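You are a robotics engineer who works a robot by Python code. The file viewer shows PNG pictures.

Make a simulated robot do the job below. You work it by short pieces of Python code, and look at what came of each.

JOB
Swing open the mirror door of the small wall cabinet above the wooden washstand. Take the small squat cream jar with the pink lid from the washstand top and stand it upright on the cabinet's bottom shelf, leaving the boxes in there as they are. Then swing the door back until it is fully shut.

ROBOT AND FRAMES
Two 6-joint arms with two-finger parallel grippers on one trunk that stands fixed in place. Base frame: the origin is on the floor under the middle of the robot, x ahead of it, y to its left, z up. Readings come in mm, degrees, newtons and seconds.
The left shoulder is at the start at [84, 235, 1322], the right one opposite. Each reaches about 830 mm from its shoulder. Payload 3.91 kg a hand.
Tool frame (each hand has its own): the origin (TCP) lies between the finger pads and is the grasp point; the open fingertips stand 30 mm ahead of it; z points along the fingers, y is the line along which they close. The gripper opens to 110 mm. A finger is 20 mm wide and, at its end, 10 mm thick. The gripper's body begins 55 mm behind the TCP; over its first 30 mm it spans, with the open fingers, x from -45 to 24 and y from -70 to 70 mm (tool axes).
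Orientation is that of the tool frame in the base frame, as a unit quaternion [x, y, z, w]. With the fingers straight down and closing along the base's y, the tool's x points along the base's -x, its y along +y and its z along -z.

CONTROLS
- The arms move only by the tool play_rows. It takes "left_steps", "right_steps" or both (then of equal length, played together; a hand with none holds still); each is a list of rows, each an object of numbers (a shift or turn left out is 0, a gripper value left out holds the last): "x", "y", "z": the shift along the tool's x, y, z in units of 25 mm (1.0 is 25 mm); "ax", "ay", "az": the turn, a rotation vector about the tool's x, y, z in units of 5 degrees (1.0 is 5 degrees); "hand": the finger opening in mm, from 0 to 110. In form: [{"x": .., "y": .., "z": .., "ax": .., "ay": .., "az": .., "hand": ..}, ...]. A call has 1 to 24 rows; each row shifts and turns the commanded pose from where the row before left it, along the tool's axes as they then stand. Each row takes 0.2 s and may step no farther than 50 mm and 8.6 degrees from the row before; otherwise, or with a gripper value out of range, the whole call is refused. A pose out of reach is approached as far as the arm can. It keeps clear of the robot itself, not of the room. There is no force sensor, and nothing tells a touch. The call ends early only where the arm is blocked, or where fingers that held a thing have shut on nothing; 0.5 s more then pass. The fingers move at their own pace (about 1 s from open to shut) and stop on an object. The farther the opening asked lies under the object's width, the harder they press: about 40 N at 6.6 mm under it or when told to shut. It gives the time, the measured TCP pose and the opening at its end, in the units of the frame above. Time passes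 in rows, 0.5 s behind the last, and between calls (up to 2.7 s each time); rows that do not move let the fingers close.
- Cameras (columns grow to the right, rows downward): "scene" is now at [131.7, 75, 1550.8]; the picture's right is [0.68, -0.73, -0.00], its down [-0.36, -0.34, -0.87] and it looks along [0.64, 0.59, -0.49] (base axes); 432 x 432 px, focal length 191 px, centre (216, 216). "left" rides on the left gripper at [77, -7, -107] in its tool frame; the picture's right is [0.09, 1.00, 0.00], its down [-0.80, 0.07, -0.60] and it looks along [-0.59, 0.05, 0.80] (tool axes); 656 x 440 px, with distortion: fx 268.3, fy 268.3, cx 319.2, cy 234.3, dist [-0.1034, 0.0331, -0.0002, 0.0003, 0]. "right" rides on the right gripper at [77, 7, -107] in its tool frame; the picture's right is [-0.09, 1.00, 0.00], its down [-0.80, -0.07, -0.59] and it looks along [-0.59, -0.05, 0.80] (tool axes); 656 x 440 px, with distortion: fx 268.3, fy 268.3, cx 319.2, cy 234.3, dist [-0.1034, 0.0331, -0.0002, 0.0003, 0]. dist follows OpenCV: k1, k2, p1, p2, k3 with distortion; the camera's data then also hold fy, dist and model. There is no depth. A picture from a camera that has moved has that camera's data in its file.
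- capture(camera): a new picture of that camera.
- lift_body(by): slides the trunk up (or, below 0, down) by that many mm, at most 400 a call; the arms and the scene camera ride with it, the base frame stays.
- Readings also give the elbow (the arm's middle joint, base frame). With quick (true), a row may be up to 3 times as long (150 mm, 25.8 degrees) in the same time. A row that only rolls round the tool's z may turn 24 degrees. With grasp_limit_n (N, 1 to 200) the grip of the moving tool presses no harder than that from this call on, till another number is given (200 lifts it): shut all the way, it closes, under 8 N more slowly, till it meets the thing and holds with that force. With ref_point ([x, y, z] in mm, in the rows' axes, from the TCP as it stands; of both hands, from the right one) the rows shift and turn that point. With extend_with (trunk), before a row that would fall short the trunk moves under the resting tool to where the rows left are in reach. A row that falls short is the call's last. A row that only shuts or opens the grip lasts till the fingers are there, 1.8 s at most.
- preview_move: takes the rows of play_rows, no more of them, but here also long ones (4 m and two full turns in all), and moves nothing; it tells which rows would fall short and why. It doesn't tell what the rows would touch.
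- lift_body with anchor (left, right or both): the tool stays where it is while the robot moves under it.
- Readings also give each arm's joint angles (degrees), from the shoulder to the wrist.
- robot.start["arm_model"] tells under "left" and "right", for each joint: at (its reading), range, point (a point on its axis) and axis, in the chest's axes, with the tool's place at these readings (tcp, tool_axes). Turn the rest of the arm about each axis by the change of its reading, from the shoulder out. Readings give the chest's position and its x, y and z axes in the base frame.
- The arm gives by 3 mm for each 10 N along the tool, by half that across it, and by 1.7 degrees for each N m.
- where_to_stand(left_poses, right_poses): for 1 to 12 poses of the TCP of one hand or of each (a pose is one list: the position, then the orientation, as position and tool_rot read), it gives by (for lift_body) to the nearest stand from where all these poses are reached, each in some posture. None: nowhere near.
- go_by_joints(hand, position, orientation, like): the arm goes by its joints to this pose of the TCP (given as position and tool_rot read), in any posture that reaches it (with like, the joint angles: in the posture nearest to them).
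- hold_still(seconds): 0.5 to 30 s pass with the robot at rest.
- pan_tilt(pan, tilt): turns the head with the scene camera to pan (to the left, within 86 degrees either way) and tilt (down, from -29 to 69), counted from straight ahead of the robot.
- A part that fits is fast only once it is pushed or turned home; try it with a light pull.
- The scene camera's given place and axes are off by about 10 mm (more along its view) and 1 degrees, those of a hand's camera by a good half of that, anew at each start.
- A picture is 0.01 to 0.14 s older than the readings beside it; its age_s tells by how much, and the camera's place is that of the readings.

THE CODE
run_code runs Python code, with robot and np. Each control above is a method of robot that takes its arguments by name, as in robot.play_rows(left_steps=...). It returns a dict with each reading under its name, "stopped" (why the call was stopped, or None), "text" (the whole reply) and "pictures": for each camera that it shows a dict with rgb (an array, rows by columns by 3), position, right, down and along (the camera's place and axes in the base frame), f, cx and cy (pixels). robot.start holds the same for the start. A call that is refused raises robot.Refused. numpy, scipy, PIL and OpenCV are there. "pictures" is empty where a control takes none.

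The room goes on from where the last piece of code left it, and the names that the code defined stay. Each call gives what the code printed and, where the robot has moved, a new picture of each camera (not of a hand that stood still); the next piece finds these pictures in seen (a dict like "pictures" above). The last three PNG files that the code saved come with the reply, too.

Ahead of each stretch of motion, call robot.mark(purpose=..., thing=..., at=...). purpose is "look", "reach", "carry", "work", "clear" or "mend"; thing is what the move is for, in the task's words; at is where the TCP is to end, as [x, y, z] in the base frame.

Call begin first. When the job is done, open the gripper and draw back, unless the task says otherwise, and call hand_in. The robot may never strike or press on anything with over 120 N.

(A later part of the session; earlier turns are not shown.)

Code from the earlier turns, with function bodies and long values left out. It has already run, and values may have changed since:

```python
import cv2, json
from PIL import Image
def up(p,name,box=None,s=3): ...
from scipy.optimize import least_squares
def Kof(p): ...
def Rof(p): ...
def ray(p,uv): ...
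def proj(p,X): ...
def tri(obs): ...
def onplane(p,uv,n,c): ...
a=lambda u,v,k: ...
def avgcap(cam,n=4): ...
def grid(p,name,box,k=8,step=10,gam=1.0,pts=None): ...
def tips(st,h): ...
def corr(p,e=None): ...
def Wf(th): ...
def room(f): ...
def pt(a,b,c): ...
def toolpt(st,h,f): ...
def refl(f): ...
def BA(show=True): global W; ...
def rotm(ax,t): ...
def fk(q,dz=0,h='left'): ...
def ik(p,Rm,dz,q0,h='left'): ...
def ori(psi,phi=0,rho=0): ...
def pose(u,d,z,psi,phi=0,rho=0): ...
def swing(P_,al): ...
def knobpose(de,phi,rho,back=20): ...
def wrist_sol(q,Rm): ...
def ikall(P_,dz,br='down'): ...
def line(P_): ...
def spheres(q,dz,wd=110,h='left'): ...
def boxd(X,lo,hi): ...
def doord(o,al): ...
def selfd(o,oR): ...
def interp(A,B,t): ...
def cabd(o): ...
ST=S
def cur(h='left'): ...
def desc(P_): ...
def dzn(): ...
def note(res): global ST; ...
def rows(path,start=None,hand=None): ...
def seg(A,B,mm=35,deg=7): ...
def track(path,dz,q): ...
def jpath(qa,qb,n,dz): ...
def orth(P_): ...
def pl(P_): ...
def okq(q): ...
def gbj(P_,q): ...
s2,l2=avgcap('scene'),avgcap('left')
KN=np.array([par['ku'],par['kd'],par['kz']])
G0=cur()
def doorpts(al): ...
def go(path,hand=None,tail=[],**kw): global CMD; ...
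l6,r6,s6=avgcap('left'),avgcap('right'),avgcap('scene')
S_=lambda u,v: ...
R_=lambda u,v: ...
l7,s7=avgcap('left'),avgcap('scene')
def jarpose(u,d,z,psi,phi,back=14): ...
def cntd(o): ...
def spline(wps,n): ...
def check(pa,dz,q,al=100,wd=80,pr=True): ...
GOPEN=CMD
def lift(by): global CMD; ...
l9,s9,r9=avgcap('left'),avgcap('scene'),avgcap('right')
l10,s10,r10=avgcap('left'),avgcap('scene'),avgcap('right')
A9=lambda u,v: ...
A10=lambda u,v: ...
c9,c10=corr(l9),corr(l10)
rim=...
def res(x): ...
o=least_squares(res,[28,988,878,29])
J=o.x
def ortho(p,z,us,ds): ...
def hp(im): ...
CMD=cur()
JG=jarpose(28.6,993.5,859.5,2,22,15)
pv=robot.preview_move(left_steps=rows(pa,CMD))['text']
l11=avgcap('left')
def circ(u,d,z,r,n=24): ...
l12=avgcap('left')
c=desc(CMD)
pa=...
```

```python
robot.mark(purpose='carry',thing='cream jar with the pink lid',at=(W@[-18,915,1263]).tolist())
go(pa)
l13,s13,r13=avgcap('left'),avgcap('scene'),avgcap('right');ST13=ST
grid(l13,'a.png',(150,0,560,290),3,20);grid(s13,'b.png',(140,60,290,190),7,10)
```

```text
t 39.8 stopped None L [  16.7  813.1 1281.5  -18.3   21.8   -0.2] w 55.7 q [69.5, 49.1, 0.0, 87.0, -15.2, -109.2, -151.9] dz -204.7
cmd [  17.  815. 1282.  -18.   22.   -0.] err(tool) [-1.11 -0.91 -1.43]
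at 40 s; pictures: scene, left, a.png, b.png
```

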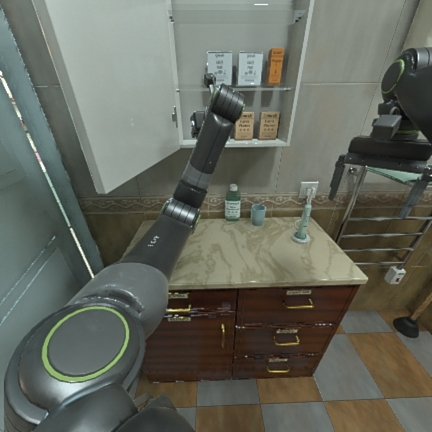

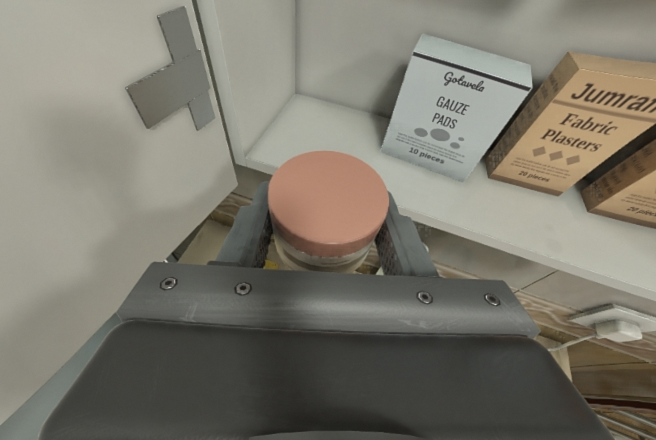

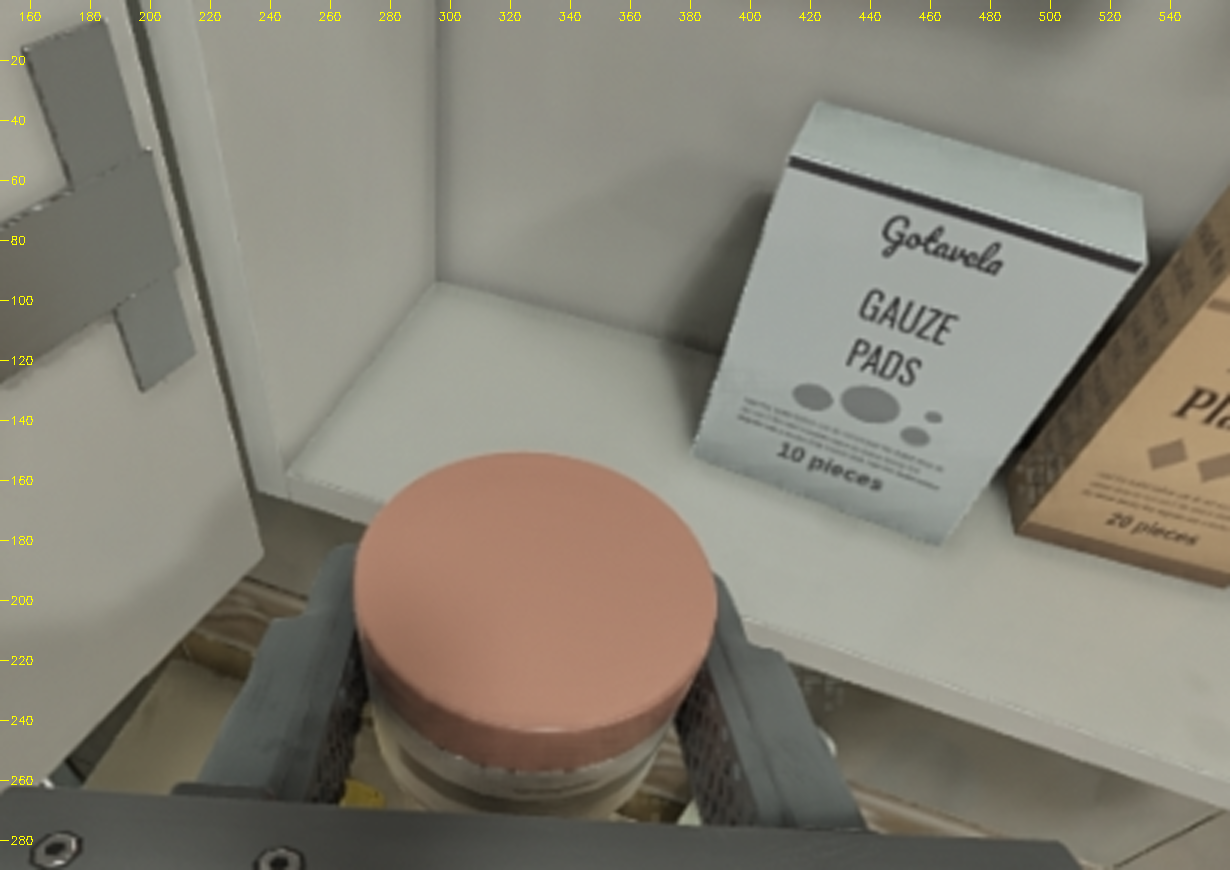

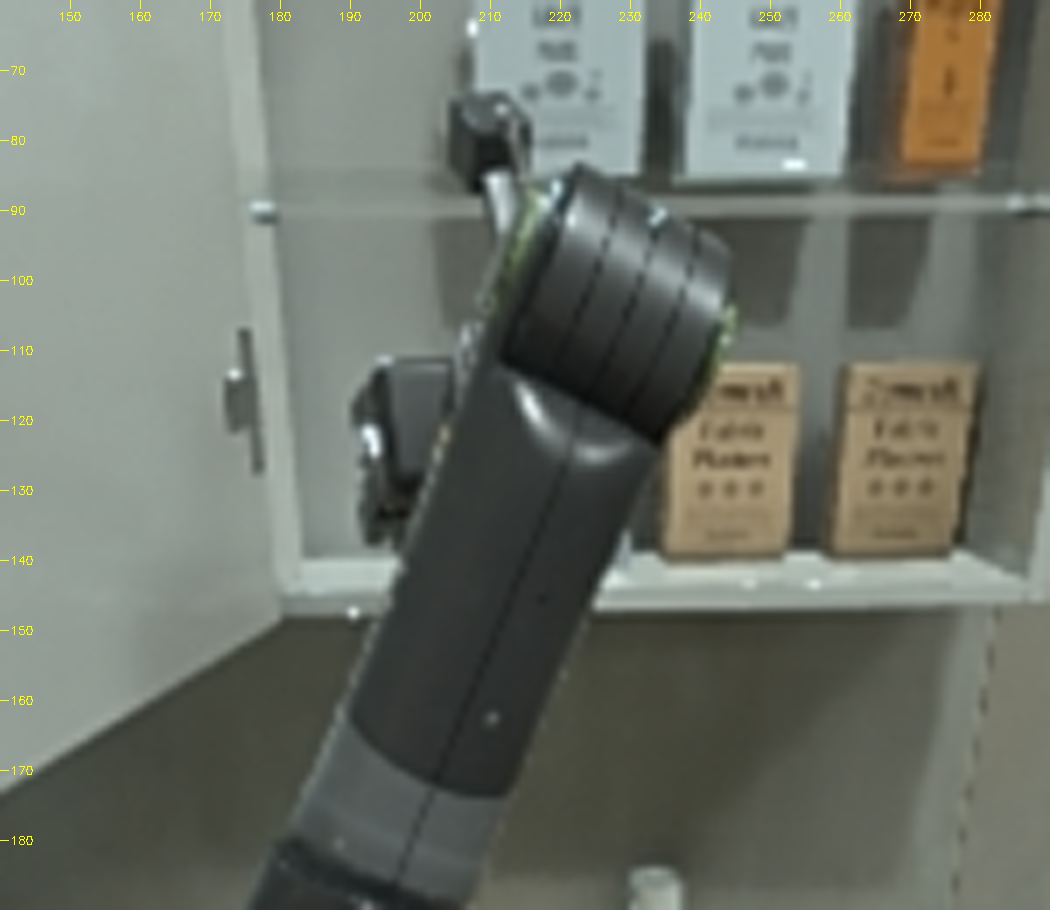

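```python
c13=corr(l13);A13=lambda u,v:a(u,v,3)+[150,0];sA=corr(s10);SA=lambda u,v:a(u,v,8)+[160,60];sB=corr(s7);rc=corr(r6)
F={'box1BL':[(c13,A13(692,454)),(sA,SA(399,655)),(sB,(211.3,212))],
'box1BR':[(c13,A13(941,545)),(sA,SA(560,655)),(rc,R_(629,551))],
'box2BL':[(c13,A13(1015,532)),(sA,SA(600,644)),(rc,R_(593,597))],
'box2BR':[(c13,A13(1224,588)),(sA,SA(738,643)),(rc,R_(480,675))],
'frontL':[(c13,A13(284,469)),(sA,SA(165,679)),(sB,(187.5,218.3))],
'backL':[(c13,A13(438,280)),(sA,SA(187,639)),(sB,(189.3,207))]}
for k,v in F.items():
    X,e=tri(v);print(k,X@W,e,onplane(*v[0],[0,0,1],1234)@W)
print('front edge',[onplane(c13,A13(*q),[0,0,1],1234)@W for q in((770,622),(1220,774))],[onplane(c13,A13(*q),W[:,1],886)@W for q in((830,675),(1220,812),(290,500))])
print('door corner',onplane(c13,A13(263,555),[0,0,1],1221)@W)
print('shelf front line, two views')
for z in(1230,1233,1236,1239):print(z,(onplane(c13,A13(1220,774),[0,0,1],z)@W),(onplane(sA,SA(600,674),[0,0,1],z)@W),onplane(rc,a(600,168,4)+[470,110],[0,0,1],z)@W)
```

```text
box1BL [  30.21  949.5  1228.98] [[0.1, 0.1], [-0.3, 0.0], [0.2, -0.0]] [  30.1   943.25 1234.  ]
box1BR [ 109.96  941.68 1229.41] [[-0.8, 1.4], [-0.1, -0.1], [0.3, 0.6]] [ 108.48  938.23 1234.  ]
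box2BL [ 132.65  957.55 1231.18] [[-0.6, 0.7], [0.3, 0.1], [1.1, 0.2]] [ 131.51  954.99 1234.  ]
box2BR [ 201.52  964.2  1230.61] [[-0.6, 1.0], [-0.1, -0.1], [-0.0, 0.5]] [ 198.86  961.3  1234.  ]
frontL [ -77.49  889.54 1230.68] [[2.6, 1.0], [-0.5, -0.5], [-0.1, 0.3]] [ -77.89  886.72 1234.  ]
backL [ -79.33 1003.2  1230.52] [[-0.2, -0.3], [0.0, 0.0], [0.0, 0.0]] [ -76.61  997.18 1234.  ]
front edge [array([  63.94,  887.44, 1234.  ]), array([ 187.  ,  887.81, 1234.  ])] [array([  85.13,  886.  , 1223.16]), array([ 196.96,  886.  , 1221.85]), array([ -77.43,  886.  , 1222.67])]
door corner [ -74.94  864.97 1221.  ]
shelf front line, two views
1230 [ 190.85  891.5  1230.  ] [ 122.48  878.13 1230.  ] [  83.14  888.31 1230.  ]
1233 [ 187.97  888.73 1233.  ] [ 120.17  859.14 1233.  ] [  84.72  884.91 1233.  ]
1236 [ 185.08  885.96 1236.  ] [ 117.86  840.15 1236.  ] [  86.29  881.5  1236.  ]
1239 [ 182.19  883.19 1239.  ] [ 115.54  821.17 1239.  ] [  87.87  878.1  1239.  ]
at 40 s; pictures: none, as the robot has not moved
```

```python
A_=CMD;B_=pose(-19,919,1266,-18,22)
go([interp(A_,B_,t) for t in(.15,.38,.6,.78,.9,.97,1)])
l14,s14=avgcap('left'),avgcap('scene');ST14=ST
grid(l14,'a.png',(100,0,620,320),2.4,20,pts=proj(corr(l14),np.array([[-79,1002,1231],[30,947,1231],[110,941,1231],[132.6,957.5,1231]])@W.T));grid(s14,'b.png',(140,60,290,190),7,10)
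```

```text
t 41.5 stopped None L [ -18.4  916.5 1265.3  -18.1   21.7   -0.3] w 55.7 q [72.2, 53.0, 0.0, 63.4, -11.3, -87.7, -149.5] dz -204.8
cmd [ -19.  919. 1266.  -18.   22.   -0.] err(tool) [-1.62 -0.19 -2.18]
at 42 s; pictures: scene, left, a.png, b.png
```

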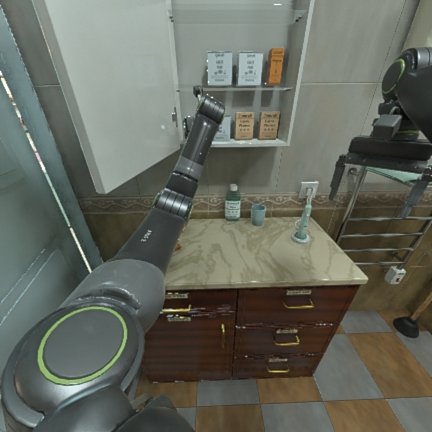

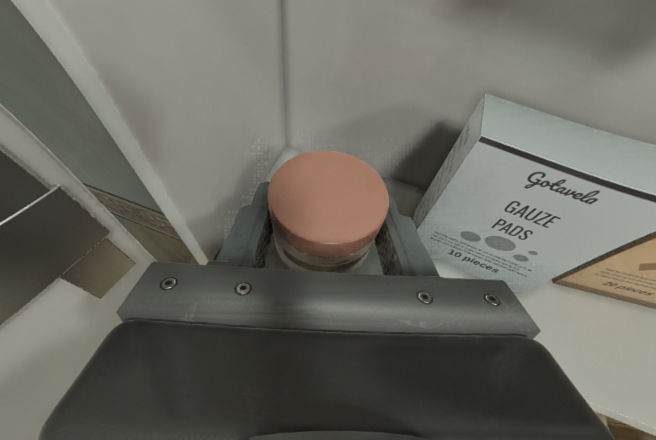

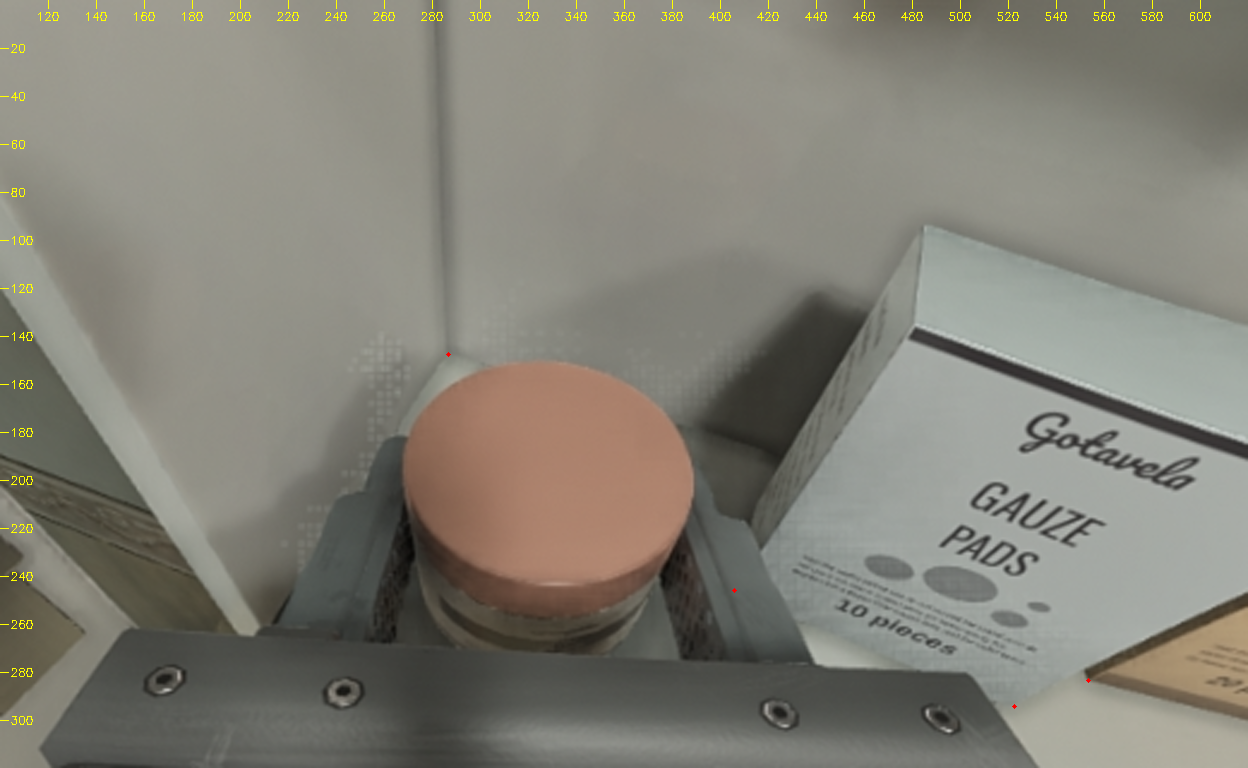

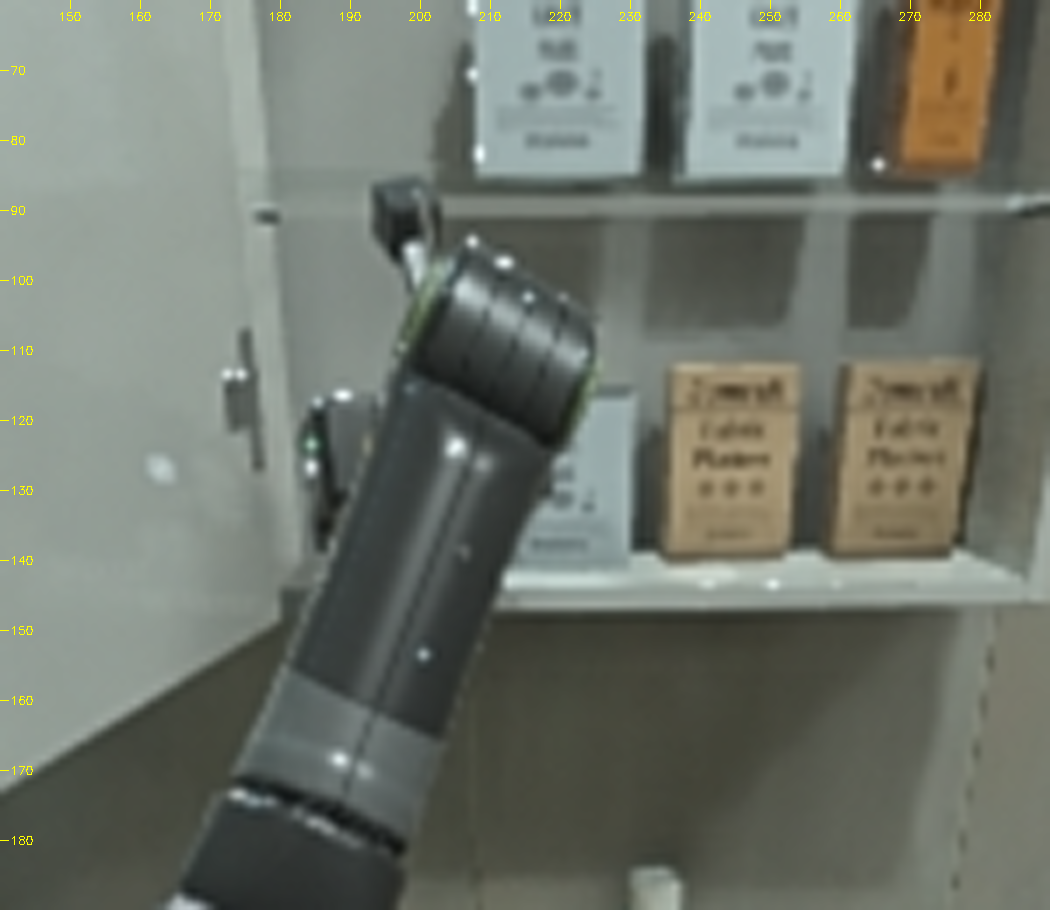

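```python
A_=CMD;B_=pose(-19.5,921,1258.3,-18,22.2)
go([interp(A_,B_,t) for t in(.45,.8,1)])
l15=avgcap('left');ST15=ST
Image.fromarray(np.hstack([cv2.resize(p['rgb'][135:290,245:410],None,fx=4,fy=4,interpolation=cv2.INTER_CUBIC) for p in(l14,l15)])).save('a.png')
def trk(p,q,uv,h=12):
    g=lambda x:cv2.cvtColor(x['rgb'],cv2.COLOR_RGB2GRAY)
    n,st,_=cv2.calcOpticalFlowPyrLK(g(p),g(q),np.array(uv,np.float32).reshape(-1,1,2),None,winSize=(2*h+1,2*h+1),maxLevel=2);return n[:,0]
uv=np.array([(478,264),(553,281),(485,95)],float);n=trk(l14,l15,uv);print(n-uv)
X=[onplane(corr(l14),uv[0],W[:,1],944),onplane(corr(l14),uv[1],[0,0,1],1231),onplane(corr(l14),uv[2],W[:,0],33)];print(proj(corr(l15),X)-uv)
```

```text
t 42.4 stopped None L [ -19.8  920.1 1258.4  -18.2   22.3   -0.1] w 55.7 q [71.6, 53.1, 0.0, 63.0, -11.0, -87.5, -149.2] dz -204.7
cmd [ -19.5  921.  1258.3  -18.    22.2    0. ] err(tool) [-0.21 -0.63 -0.77]
[[ 11.7    0.04]
 [ 11.84   0.23]
 [ 12.05 -11.91]]
[[ 8.63  0.97]
 [11.3   1.58]
 [11.91 -8.67]]
at 42 s; pictures: scene, left, a.png
```

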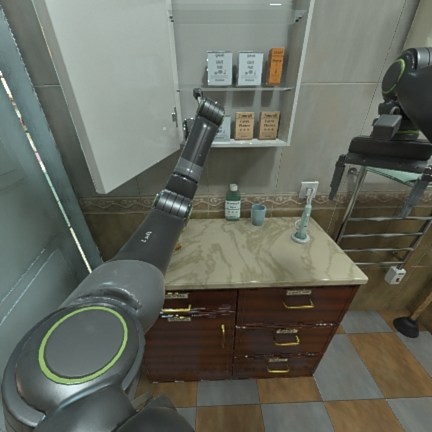

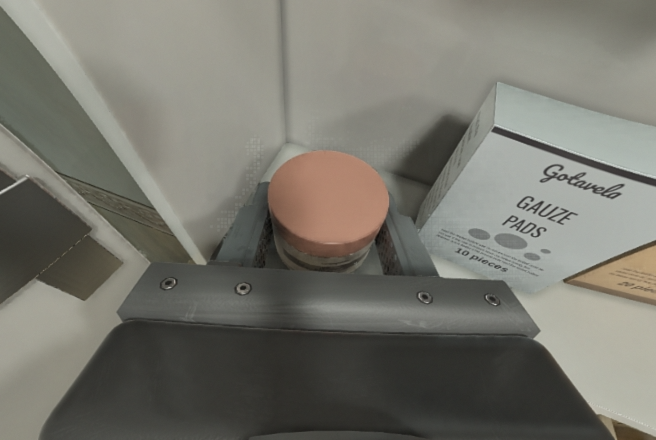

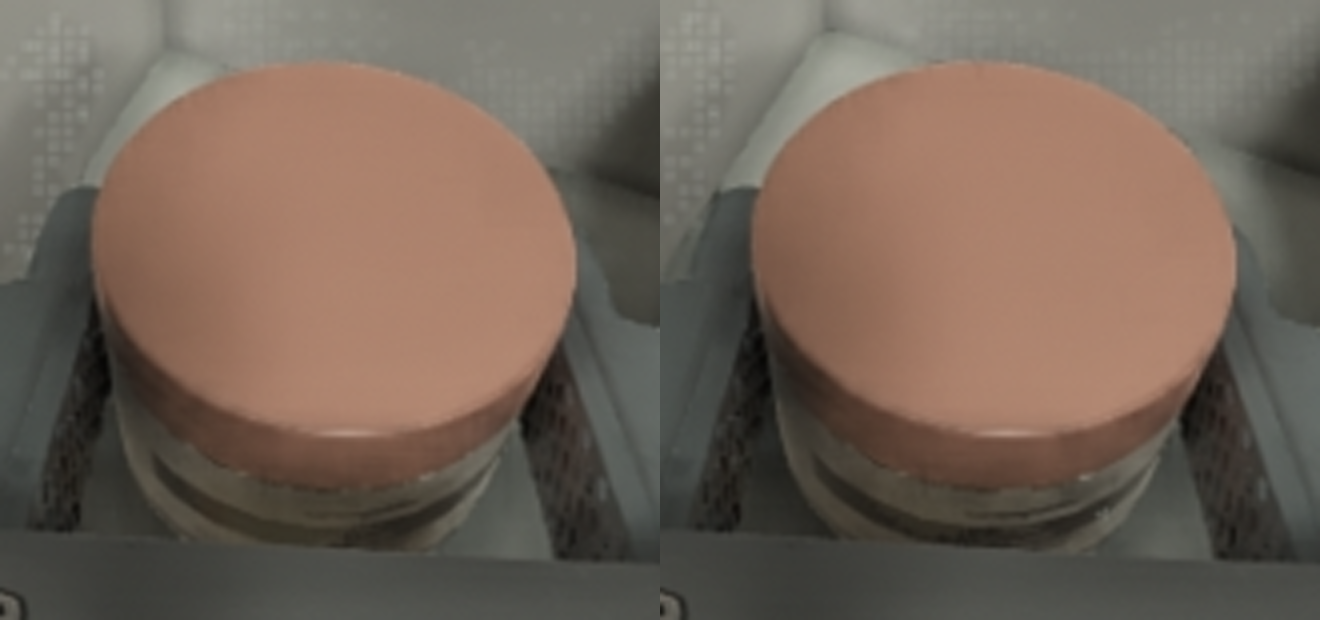

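```python
go([pose(-19.5,921,1256.5,-18,22.2)])
l16=avgcap('left')
OUT=pose(15,815,1266,-18,22)
robot.mark(purpose='clear',thing='cream jar with the pink lid',at=OUT[0].tolist())
note(robot.play_rows(left_steps=[{'hand':69}]))
l17=avgcap('left')
Image.fromarray(np.hstack([cv2.resize(p['rgb'][135:290,245:410],None,fx=4,fy=4,interpolation=cv2.INTER_CUBIC) for p in(l16,l17)])).save('a.png')
```

```text
t 42.8 stopped None L [ -19.1  917.7 1257.   -18.2   22.3   -0.1] w 55.7 q [71.3, 53.1, 0.0, 63.4, -10.8, -87.7, -149.1] dz -204.8
cmd [ -19.5  921.  1256.5  -18.    22.2    0. ] err(tool) [-0.78 -0.7  -3.24]
t 43.6 stopped None L [ -19.1  917.8 1256.6  -18.2   21.9   -0.3] w 68.6 q [70.9, 53.2, 0.0, 63.7, -10.8, -87.4, -148.7] dz -204.7
at 44 s; pictures: scene, left, a.png
```

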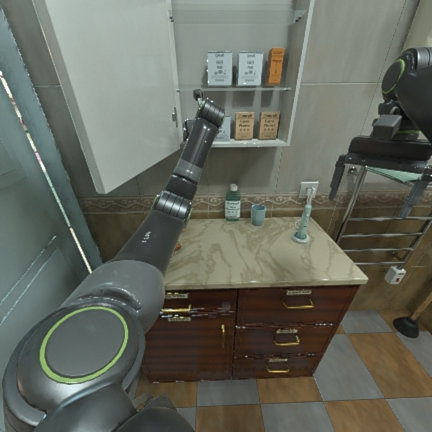

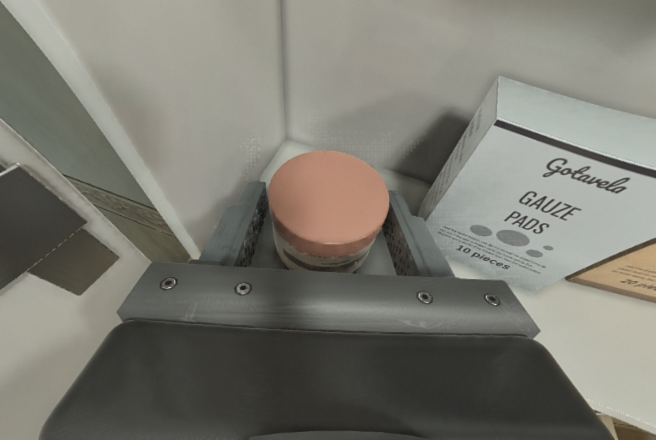

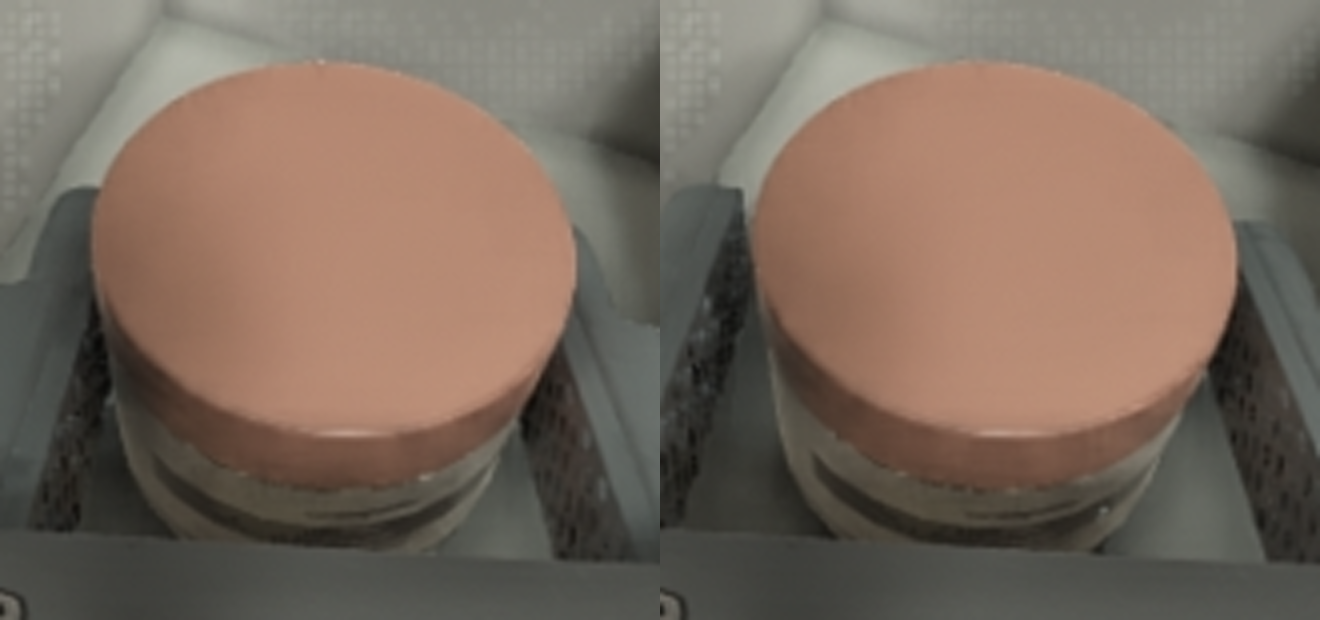

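```python
A_=CMD
go([interp(A_,OUT,t) for t in(.08,.22,.45,.75,1)])
l18,s18=avgcap('left'),avgcap('scene');ST18=ST
grid(l18,'a.png',(150,0,560,290),3,20,pts=proj(corr(l18),np.r_[circ(-23,931,1231,27),circ(-23,931,1272,29),np.array([[30,947,1231],[110,941,1231],[132.6,957.5,1231]])@W.T]))
wps=[desc(CMD),(20,795,1150,-2,20,0),(-20,755,1030,26,12,0),(-130,610,972,68,-8,0),(-230,514,955,100,-21,0)]
pa=spline(wps,0);print(len(pa));q=check(pa,dzn(),ST['left_joint angles'],wd=64)
print(robot.preview_move(left_steps=rows(pa,CMD))['text'])
```

```text
t 45.2 stopped None L [  16.2  812.6 1265.8  -18.2   22.    -0.2] w 68.6 q [67.0, 49.3, 0.0, 88.8, -14.3, -109.5, -150.4] dz -204.8
cmd [  15.  815. 1266.  -18.   22.    0.] err(tool) [-1.19  0.36 -2.41]
20
[  18.  810. 1231.  -14.   22.    0.] [  60.   51.    0.   93.   -8. -107. -147.] 0.0 door [84. 62. 90. 54. 84. 43.] cnt 163.0 163.0 umin -168.0
[  20.  805. 1198.  -10.   21.    0.] [  53.   54.    0.   99.   -1. -105. -143.] 0.0 door [92. 62. 85. 50. 80. 54.] cnt 140.0 140.0 umin -176.0
[  20.  799. 1166.   -5.   20.   -0.] [  45.   57.    0.  104.    5. -100. -138.] 0.0 door [100.  63.  80.  50.  75.  73.] cnt 123.0 123.0 umin -212.0
[  19.  792. 1135.    1.   20.   -0.] [  37.   60.    0.  108.   11.  -94. -133.] 0.0 door [108.  65.  81.  61.  68.  90.] cnt 115.0 115.0 umin -252.0
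[  13.  784. 1103.    7.   18.    0.] [  27.   66.    0.  113.   16.  -84. -127.] 0.0 door [113.  69.  75.  80.  55. 110.] cnt 121.0 121.0 umin -304.0
[   3.  775. 1072.   14.   16.    0.] [  14.   74.    0.  115.   19.  -70. -118.] 0.0 door [114.  78.  77. 104.  43. 134.] cnt 151.0 151.0 umin -359.0
[  -9.  765. 1046.   20.   14.   -0.] [   0.   84.    0.  117.   14.  -54. -105.] 0.0 door [110.  91.  90. 129.  47. 157.] cnt 187.0 178.0 umin -402.0
[ -21.  754. 1028.   27.   12.    0.] [-16.  96.   0. 117.  -3. -41. -77.] 0.0 door [ 93.  87. 108. 149.  58. 174.] cnt 166.0 157.0 umin -416.0
[ -34.  738. 1016.   33.    9.    0.] [-32. 107.   0. 116. -30. -42. -44.] 8.8 door [ 67.  77. 135. 170.  78. 192.] cnt 143.0 136.0 umin -397.0
[ -48.  719. 1006.   39.    6.    0.] [-40. 107.   0. 115. -50. -47. -28.] 18.8 door [ 69.  94. 167. 192. 104. 212.] cnt 118.0 113.0 umin -399.0
[-64. 697. 996.  45.   4.   0.] [-49. 107.   0. 113. -68. -54. -15.] 24.7 door [ 72. 107. 194. 212. 126. 229.] cnt 95.0 93.0 umin -401.0
[-80. 674. 988.  51.   0.   0.] [-56. 107.   0. 111. -82. -63.  -6.] 26.4 door [ 73. 117. 211. 227. 146. 238.] cnt 75.0 75.0 umin -402.0
[-98. 650. 982.  57.  -3.   0.] [-63. 107.   0. 108. -92. -72.   0.] 24.8 door [ 75. 122. 225. 237. 165. 242.] cnt 61.0 61.0 umin -404.0
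[-115.  627.  976.   63.   -6.    0.] [ -66.  105.    0.  105. -102.  -77.    5.] 20.8 door [ 84. 134. 236. 243. 182. 244.] cnt 52.0 52.0 umin -414.0
[-133.  607.  971.   69.   -8.   -0.] [ -66.  101.    0.  102. -113.  -80.   11.] 16.1 door [100. 153. 246. 249. 198. 245.] cnt 46.0 46.0 umin -432.0
[-151.  587.  967.   75.  -11.   -0.] [ -66.   97.    0.   99. -122.  -84.   16.] 11.0 door [112. 170. 256. 255. 214. 246.] cnt 41.0 41.0 umin -445.0
[-170.  568.  963.   81.  -14.    0.] [ -66.   95.    0.   96. -130.  -88.   20.] 5.3 door [122. 183. 266. 263. 231. 246.] cnt 41.0 41.0 umin -456.0
[-189.  550.  959.   88.  -16.    0.] [ -65.   92.    0.   93. -137.  -93.   25.] 0.0 door [132. 197. 276. 272. 247. 245.] cnt 42.0 42.0 umin -466.0
[-209.  532.  957.   94.  -19.    0.] [ -61.   86.    0.   89. -146.  -98.   31.] 0.0 door [146. 220. 289. 285. 268. 249.] cnt 41.0 41.0 umin -480.0
[-230.  514.  955.  100.  -21.    0.] [ -59.   83.    0.   85. -153. -105.   36.] 0.0 door [155. 236. 302. 299. 288. 253.] cnt 42.0 42.0 umin -488.0
left hand would fall short: row 9, 10, 11, 12, 13, 14, 15, 16, 17, 18, 19, 20 (row 9: the arm can't take that pose from this posture; short by 20.0 mm and 5.0 degrees; another posture of the arm reaches the last pose; with extend_with the robot looks for a place from which the rows are in reach)
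at 45 s; pictures: scene, left, a.png
```

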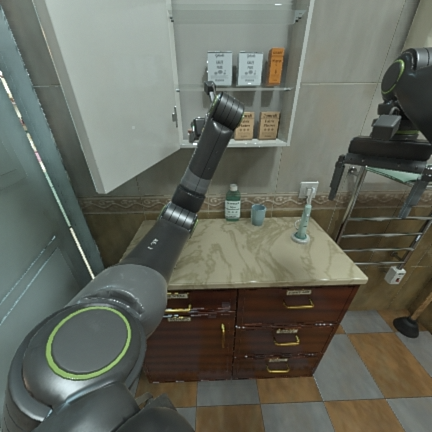

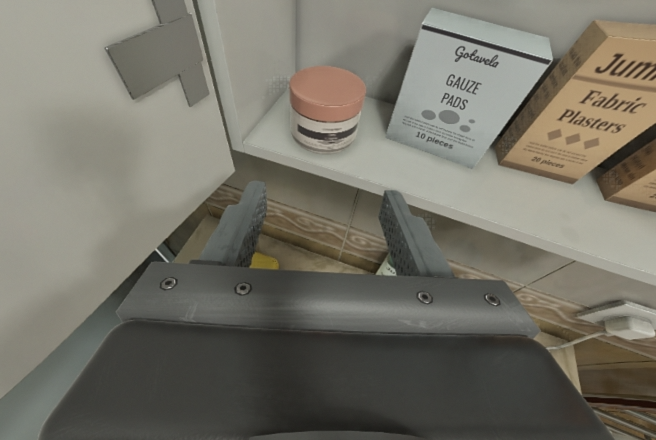

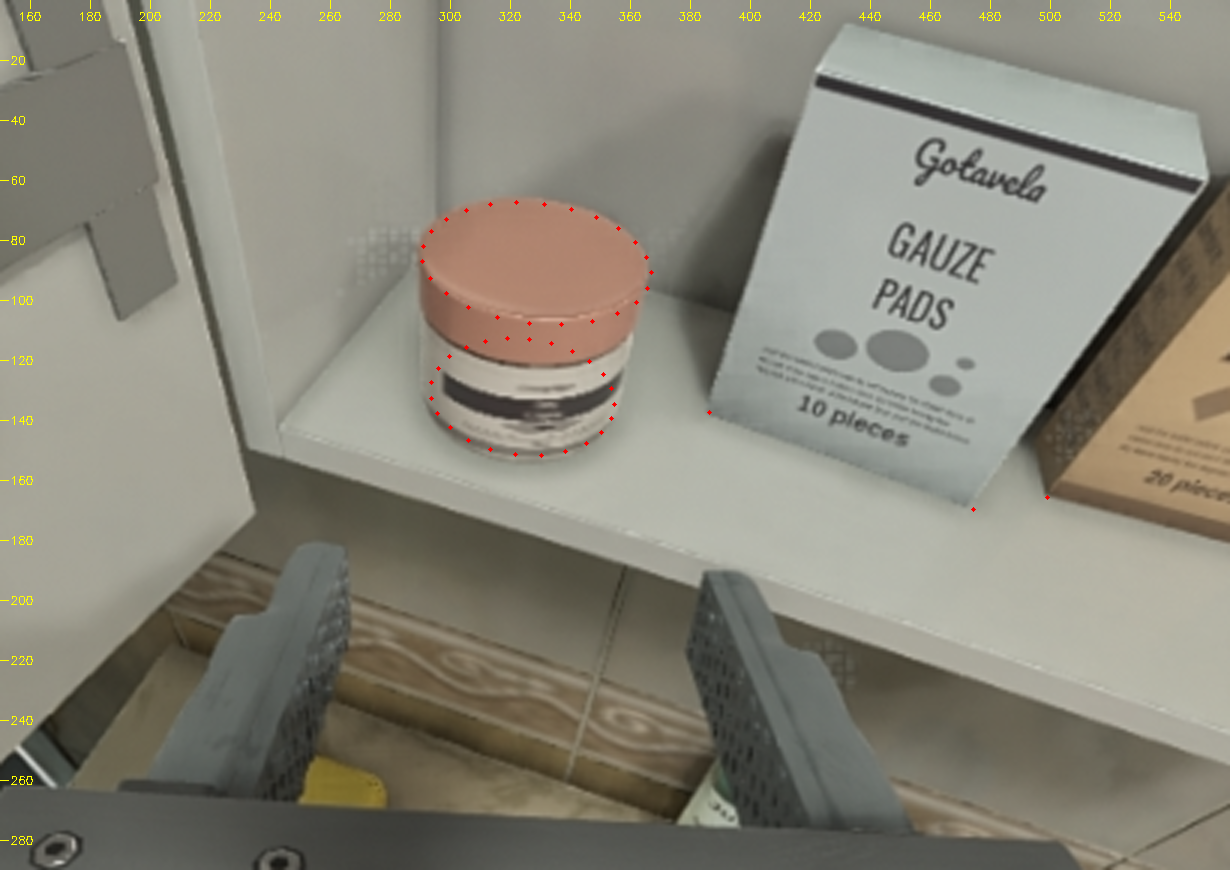

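```python
wps=[desc(CMD),(24,805,1140,-6,17,0),(-5,775,1005,18,2,0),(-125,625,955,66,-17,0),(-229,514,952,100,-23,0)]
pa=spline(wps,22);print(len(pa));q=check(pa,dzn(),ST['left_joint angles'],wd=64)
print(robot.preview_move(left_steps=rows(pa,CMD))['text'])
```

```text
22
[  20.  814. 1234.  -16.   21.    0.] [  61.   50.    0.   91.  -11. -106. -147.] 0.0 door [85. 68. 94. 58. 88. 45.] cnt 164.0 164.0 umin -168.0
[  23.  812. 1202.  -13.   20.   -0.] [  55.   51.    0.   96.   -7. -104. -144.] 0.0 door [95. 75. 93. 57. 88. 54.] cnt 139.0 139.0 umin -169.0
[  24.  808. 1171.  -10.   19.   -0.] [  48.   52.    0.  100.   -4. -101. -140.] 0.0 door [105.  81.  91.  58.  86.  73.] cnt 117.0 117.0 umin -183.0
[  24.  805. 1140.   -6.   17.   -0.] [  41.   54.    0.  104.   -1.  -96. -136.] 0.0 door [115.  90.  94.  69.  82.  94.] cnt 99.0 99.0 umin -211.0
[  22.  800. 1106.   -2.   14.    0.] [  33.   56.    0.  108.    0.  -88. -132.] 0.0 door [125. 103. 105.  90.  75. 117.] cnt 85.0 85.0 umin -247.0
[  16.  795. 1069.    4.   11.    0.] [  23.   58.    0.  111.    0.  -78. -126.] 0.0 door [137. 123. 119. 120.  72. 147.] cnt 82.0 82.0 umin -290.0
[   8.  788. 1036.   10.    7.    0.] [  13.   61.    0.  113.   -3.  -66. -118.] 0.0 door [147. 147. 140. 152.  83. 177.] cnt 92.0 92.0 umin -331.0
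[  -1.  779. 1011.   16.    3.    0.] [   4.   63.    0.  113.   -9.  -54. -110.] 0.0 door [152. 170. 162. 178. 100. 200.] cnt 109.0 109.0 umin -366.0
[-10. 769. 999.  21.   0.   0.] [ -3.  67.   0. 113. -16. -45. -99.] 0.0 door [153. 184. 177. 193. 111. 213.] cnt 116.0 113.0 umin -394.0
[-21. 756. 989.  27.  -2.   0.] [-11.  71.   0. 113. -29. -37. -83.] 0.0 door [153. 193. 192. 206. 122. 223.] cnt 98.0 98.0 umin -418.0
[-34. 739. 981.  33.  -5.   0.] [-18.  75.   0. 112. -48. -33. -61.] 0.0 door [151. 200. 203. 218. 136. 230.] cnt 80.0 80.0 umin -438.0
[-49. 720. 973.  38.  -8.   0.] [-26.  78.   0. 111. -69. -34. -38.] 0.0 door [150. 204. 215. 229. 150. 235.] cnt 65.0 65.0 umin -452.0
[-65. 700. 967.  44. -10.   0.] [-33.  81.   0. 109. -87. -40. -19.] 0.0 door [148. 207. 226. 238. 162. 240.] cnt 51.0 51.0 umin -461.0
[-81. 679. 962.  50. -12.  -0.] [ -39.   82.    0.  107. -100.  -47.   -5.] 0.0 door [147. 211. 236. 246. 176. 244.] cnt 40.0 40.0 umin -467.0
[-98. 657. 958.  56. -14.   0.] [ -44.   83.    0.  105. -111.  -54.    5.] 0.0 door [147. 215. 245. 253. 191. 247.] cnt 32.0 32.0 umin -471.0
[-115.  636.  956.   63.  -16.    0.] [ -48.   84.    0.  102. -119.  -62.   12.] 0.0 door [148. 219. 254. 258. 205. 249.] cnt 26.0 26.0 umin -474.0
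[-132.  616.  955.   69.  -18.    0.] [ -50.   84.    0.  100. -126.  -69.   18.] 0.0 door [149. 223. 262. 262. 220. 249.] cnt 21.0 21.0 umin -477.0
[-150.  597.  954.   75.  -19.    0.] [ -52.   84.    0.   97. -132.  -76.   24.] 0.0 door [150. 228. 271. 268. 235. 250.] cnt 17.0 17.0 umin -480.0
[-169.  576.  953.   81.  -20.    0.] [ -54.   83.    0.   93. -138.  -83.   28.] 0.0 door [153. 233. 280. 275. 250. 250.] cnt 17.0 17.0 umin -483.0
[-188.  556.  952.   87.  -21.    0.] [ -55.   82.    0.   90. -144.  -91.   32.] 0.0 door [156. 237. 289. 284. 265. 250.] cnt 21.0 21.0 umin -486.0
[-208.  535.  952.   94.  -22.    0.] [ -55.   81.    0.   87. -149.  -98.   36.] 0.0 door [159. 242. 298. 293. 280. 252.] cnt 27.0 27.0 umin -489.0
[-229.  514.  952.  100.  -23.    0.] [ -56.   80.    0.   85. -154. -105.   38.] 0.0 door [161. 246. 307. 303. 294. 256.] cnt 36.0 36.0 umin -491.0
every row is in reach
at 45 s; pictures: scene
```

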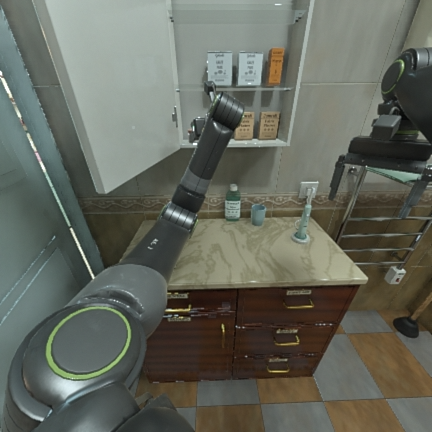

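```python
wps=[desc(CMD),(24,805,1140,-6,17,0),(-5,775,1010,18,2,0),(-125,622,965,66,-17,0),(-230,514,956,100,-23,0)]
pa=spline(wps,22);q=check(pa[10::2],dzn(),[-18,75,0,112,-48,-33,-61],wd=64)
pv=robot.preview_move(left_steps=rows(pa,CMD))['text'];print(pv)
assert pv.startswith('every')
robot.mark(purpose='reach',thing='mirror door knob',at=GOPEN[0].tolist())
res=go(pa,hand=60)
assert res['stopped'] is None and np.linalg.norm(cur()[0]-CMD[0])<8
s19=avgcap('scene')
grid(s19,'a.png',(0,0,330,300),3,20,pts=proj(corr(s19),doorpts(100)))
```

```text
[-34. 738. 989.  33.  -5.   0.] [-19.  77.   0. 113. -47. -35. -60.] 0.0 door [146. 190. 195. 210. 128. 222.] cnt 88.0 88.0 umin -439.0
[-65. 698. 977.  44. -10.   0.] [-35.  85.   0. 111. -84. -43. -19.] 0.0 door [139. 191. 215. 228. 152. 230.] cnt 62.0 62.0 umin -458.0
[-98. 654. 970.  56. -14.   0.] [ -48.   89.    0.  107. -105.  -59.    2.] 0.0 door [134. 194. 234. 241. 180. 235.] cnt 43.0 43.0 umin -463.0
[-132.  614.  964.   69.  -18.    0.] [ -54.   88.    0.  101. -121.  -73.   16.] 0.0 door [138. 206. 253. 253. 211. 240.] cnt 30.0 30.0 umin -469.0
[-169.  574.  959.   81.  -20.    0.] [ -56.   85.    0.   95. -136.  -85.   26.] 0.0 door [147. 222. 274. 269. 245. 243.] cnt 23.0 23.0 umin -479.0
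[-209.  534.  956.   94.  -22.    0.] [ -57.   82.    0.   88. -148.  -98.   35.] 0.0 door [156. 237. 294. 289. 277. 248.] cnt 31.0 31.0 umin -487.0
every row is in reach
t 50.8 stopped None L [-227.3  511.8  953.8  100.   -22.9    0.3] w 59.5 q [-58.5, 81.5, 0.0, 86.4, -153.0, -105.0, 35.4] dz -202.9
cmd [-230.  514.  956.  100.  -23.    0.] err(tool) [-3.2   1.68  1.93]
at 51 s; pictures: scene, left, a.png
```

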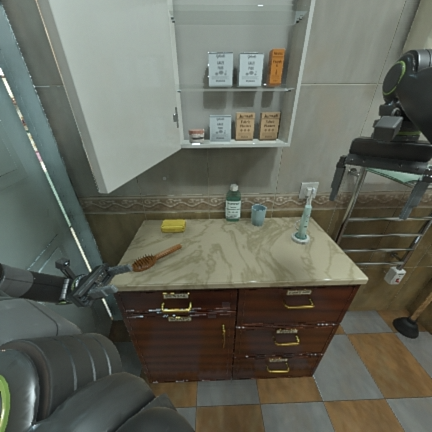

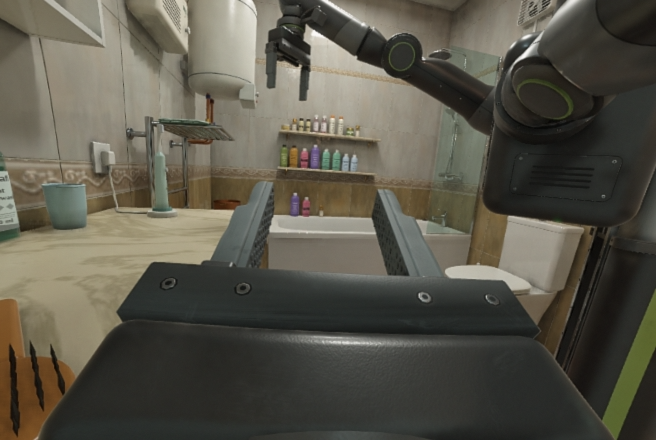

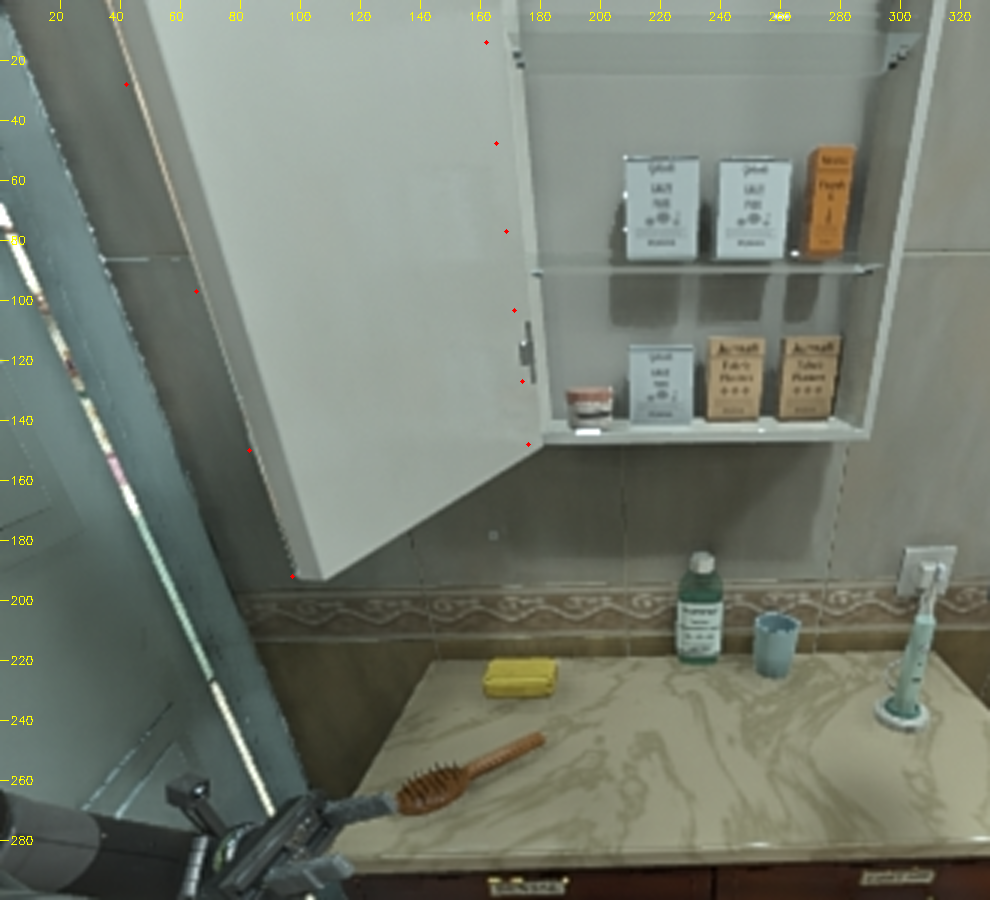

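```python
lift(313)
l20=avgcap('left');ST20=ST
grid(l20,'a.png',(220,110,420,270),5,10,pts=proj(corr(l20),[swing((W@KN,np.eye(3)),100)[0]]))
CMD=cur()
print(robot.preview_move(left_steps=rows([GOPEN]+[swing(G0,al) for al in range(95,-1,-5)],CMD))['text'])
```

```text
t 54.7 stopped None L [-229.7  511.8 1267.9  100.   -22.9    0.3] w 59.5 q [-58.6, 81.5, 0.0, 86.6, -153.0, -105.0, 35.2] dz 108.3
cmd [-230.  514. 1269.  100.  -23.    0.]
every row is in reach
at 55 s; pictures: scene, right, left, a.png
```

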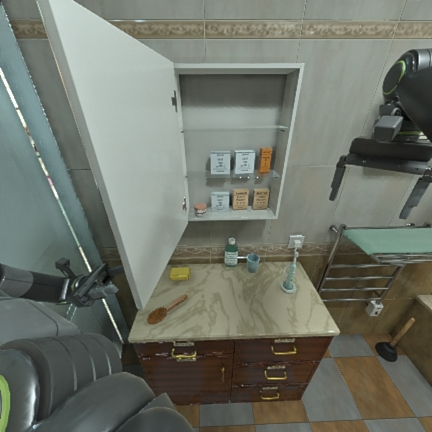

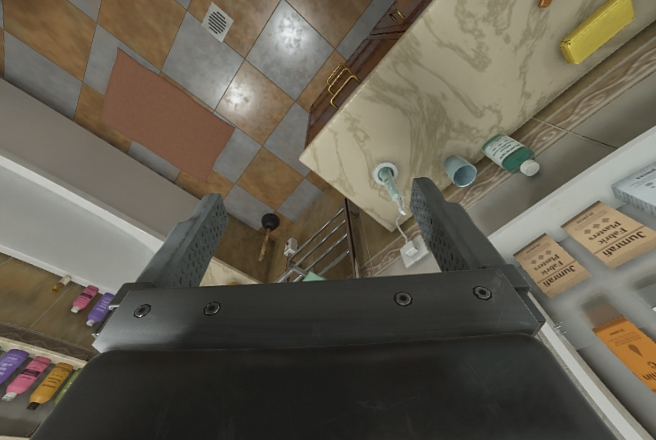

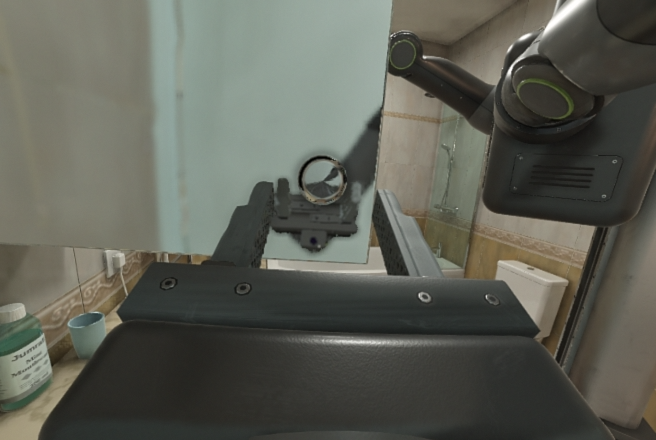

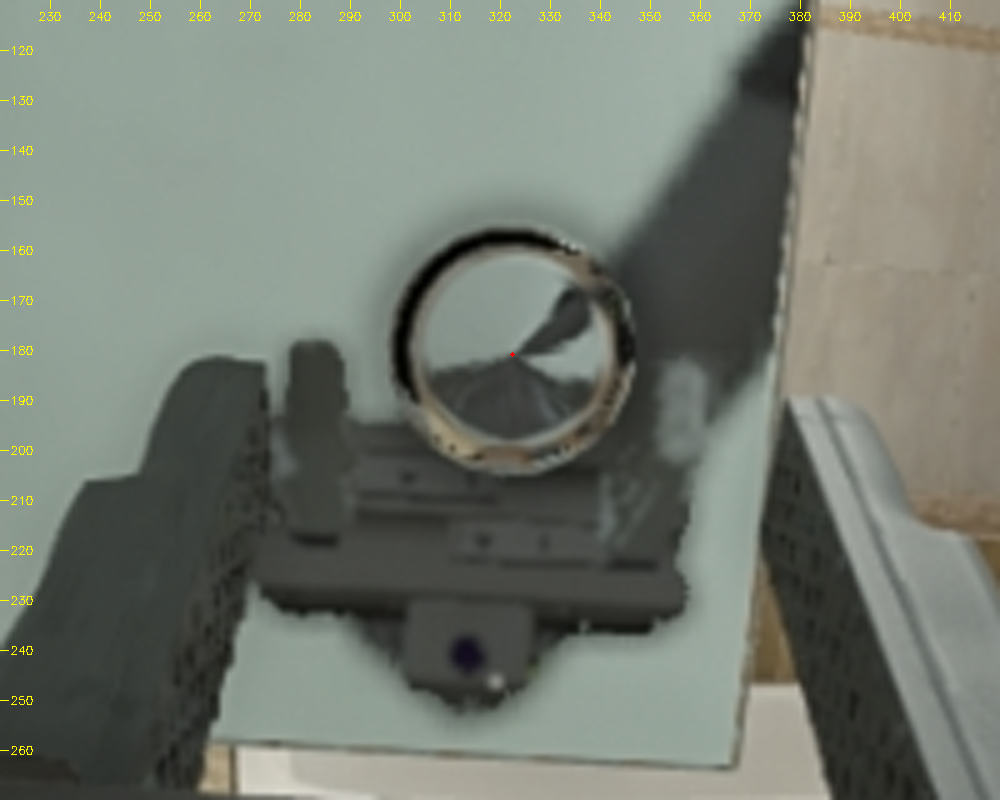

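```python
A_=CMD
go([interp(A_,GOPEN,t) for t in(.35,.75,1)],tail=[{},{'hand':0}],grasp_limit_n=35)
l21=avgcap('left');grid(l21,'a.png',(220,130,420,290),5,10)
```

```text
t 57.5 stopped None L [-191.   506.5 1279.5  100.1  -30.     0.1] w 34.3 q [-53.9, 79.0, 0.0, 93.6, -151.5, -100.9, 35.9] dz 108.3
cmd [-192.9  507.  1279.6  100.3  -29.9    0.3] err(tool) [-1.08  0.14  1.67]
at 58 s; pictures: scene, left, a.png
```

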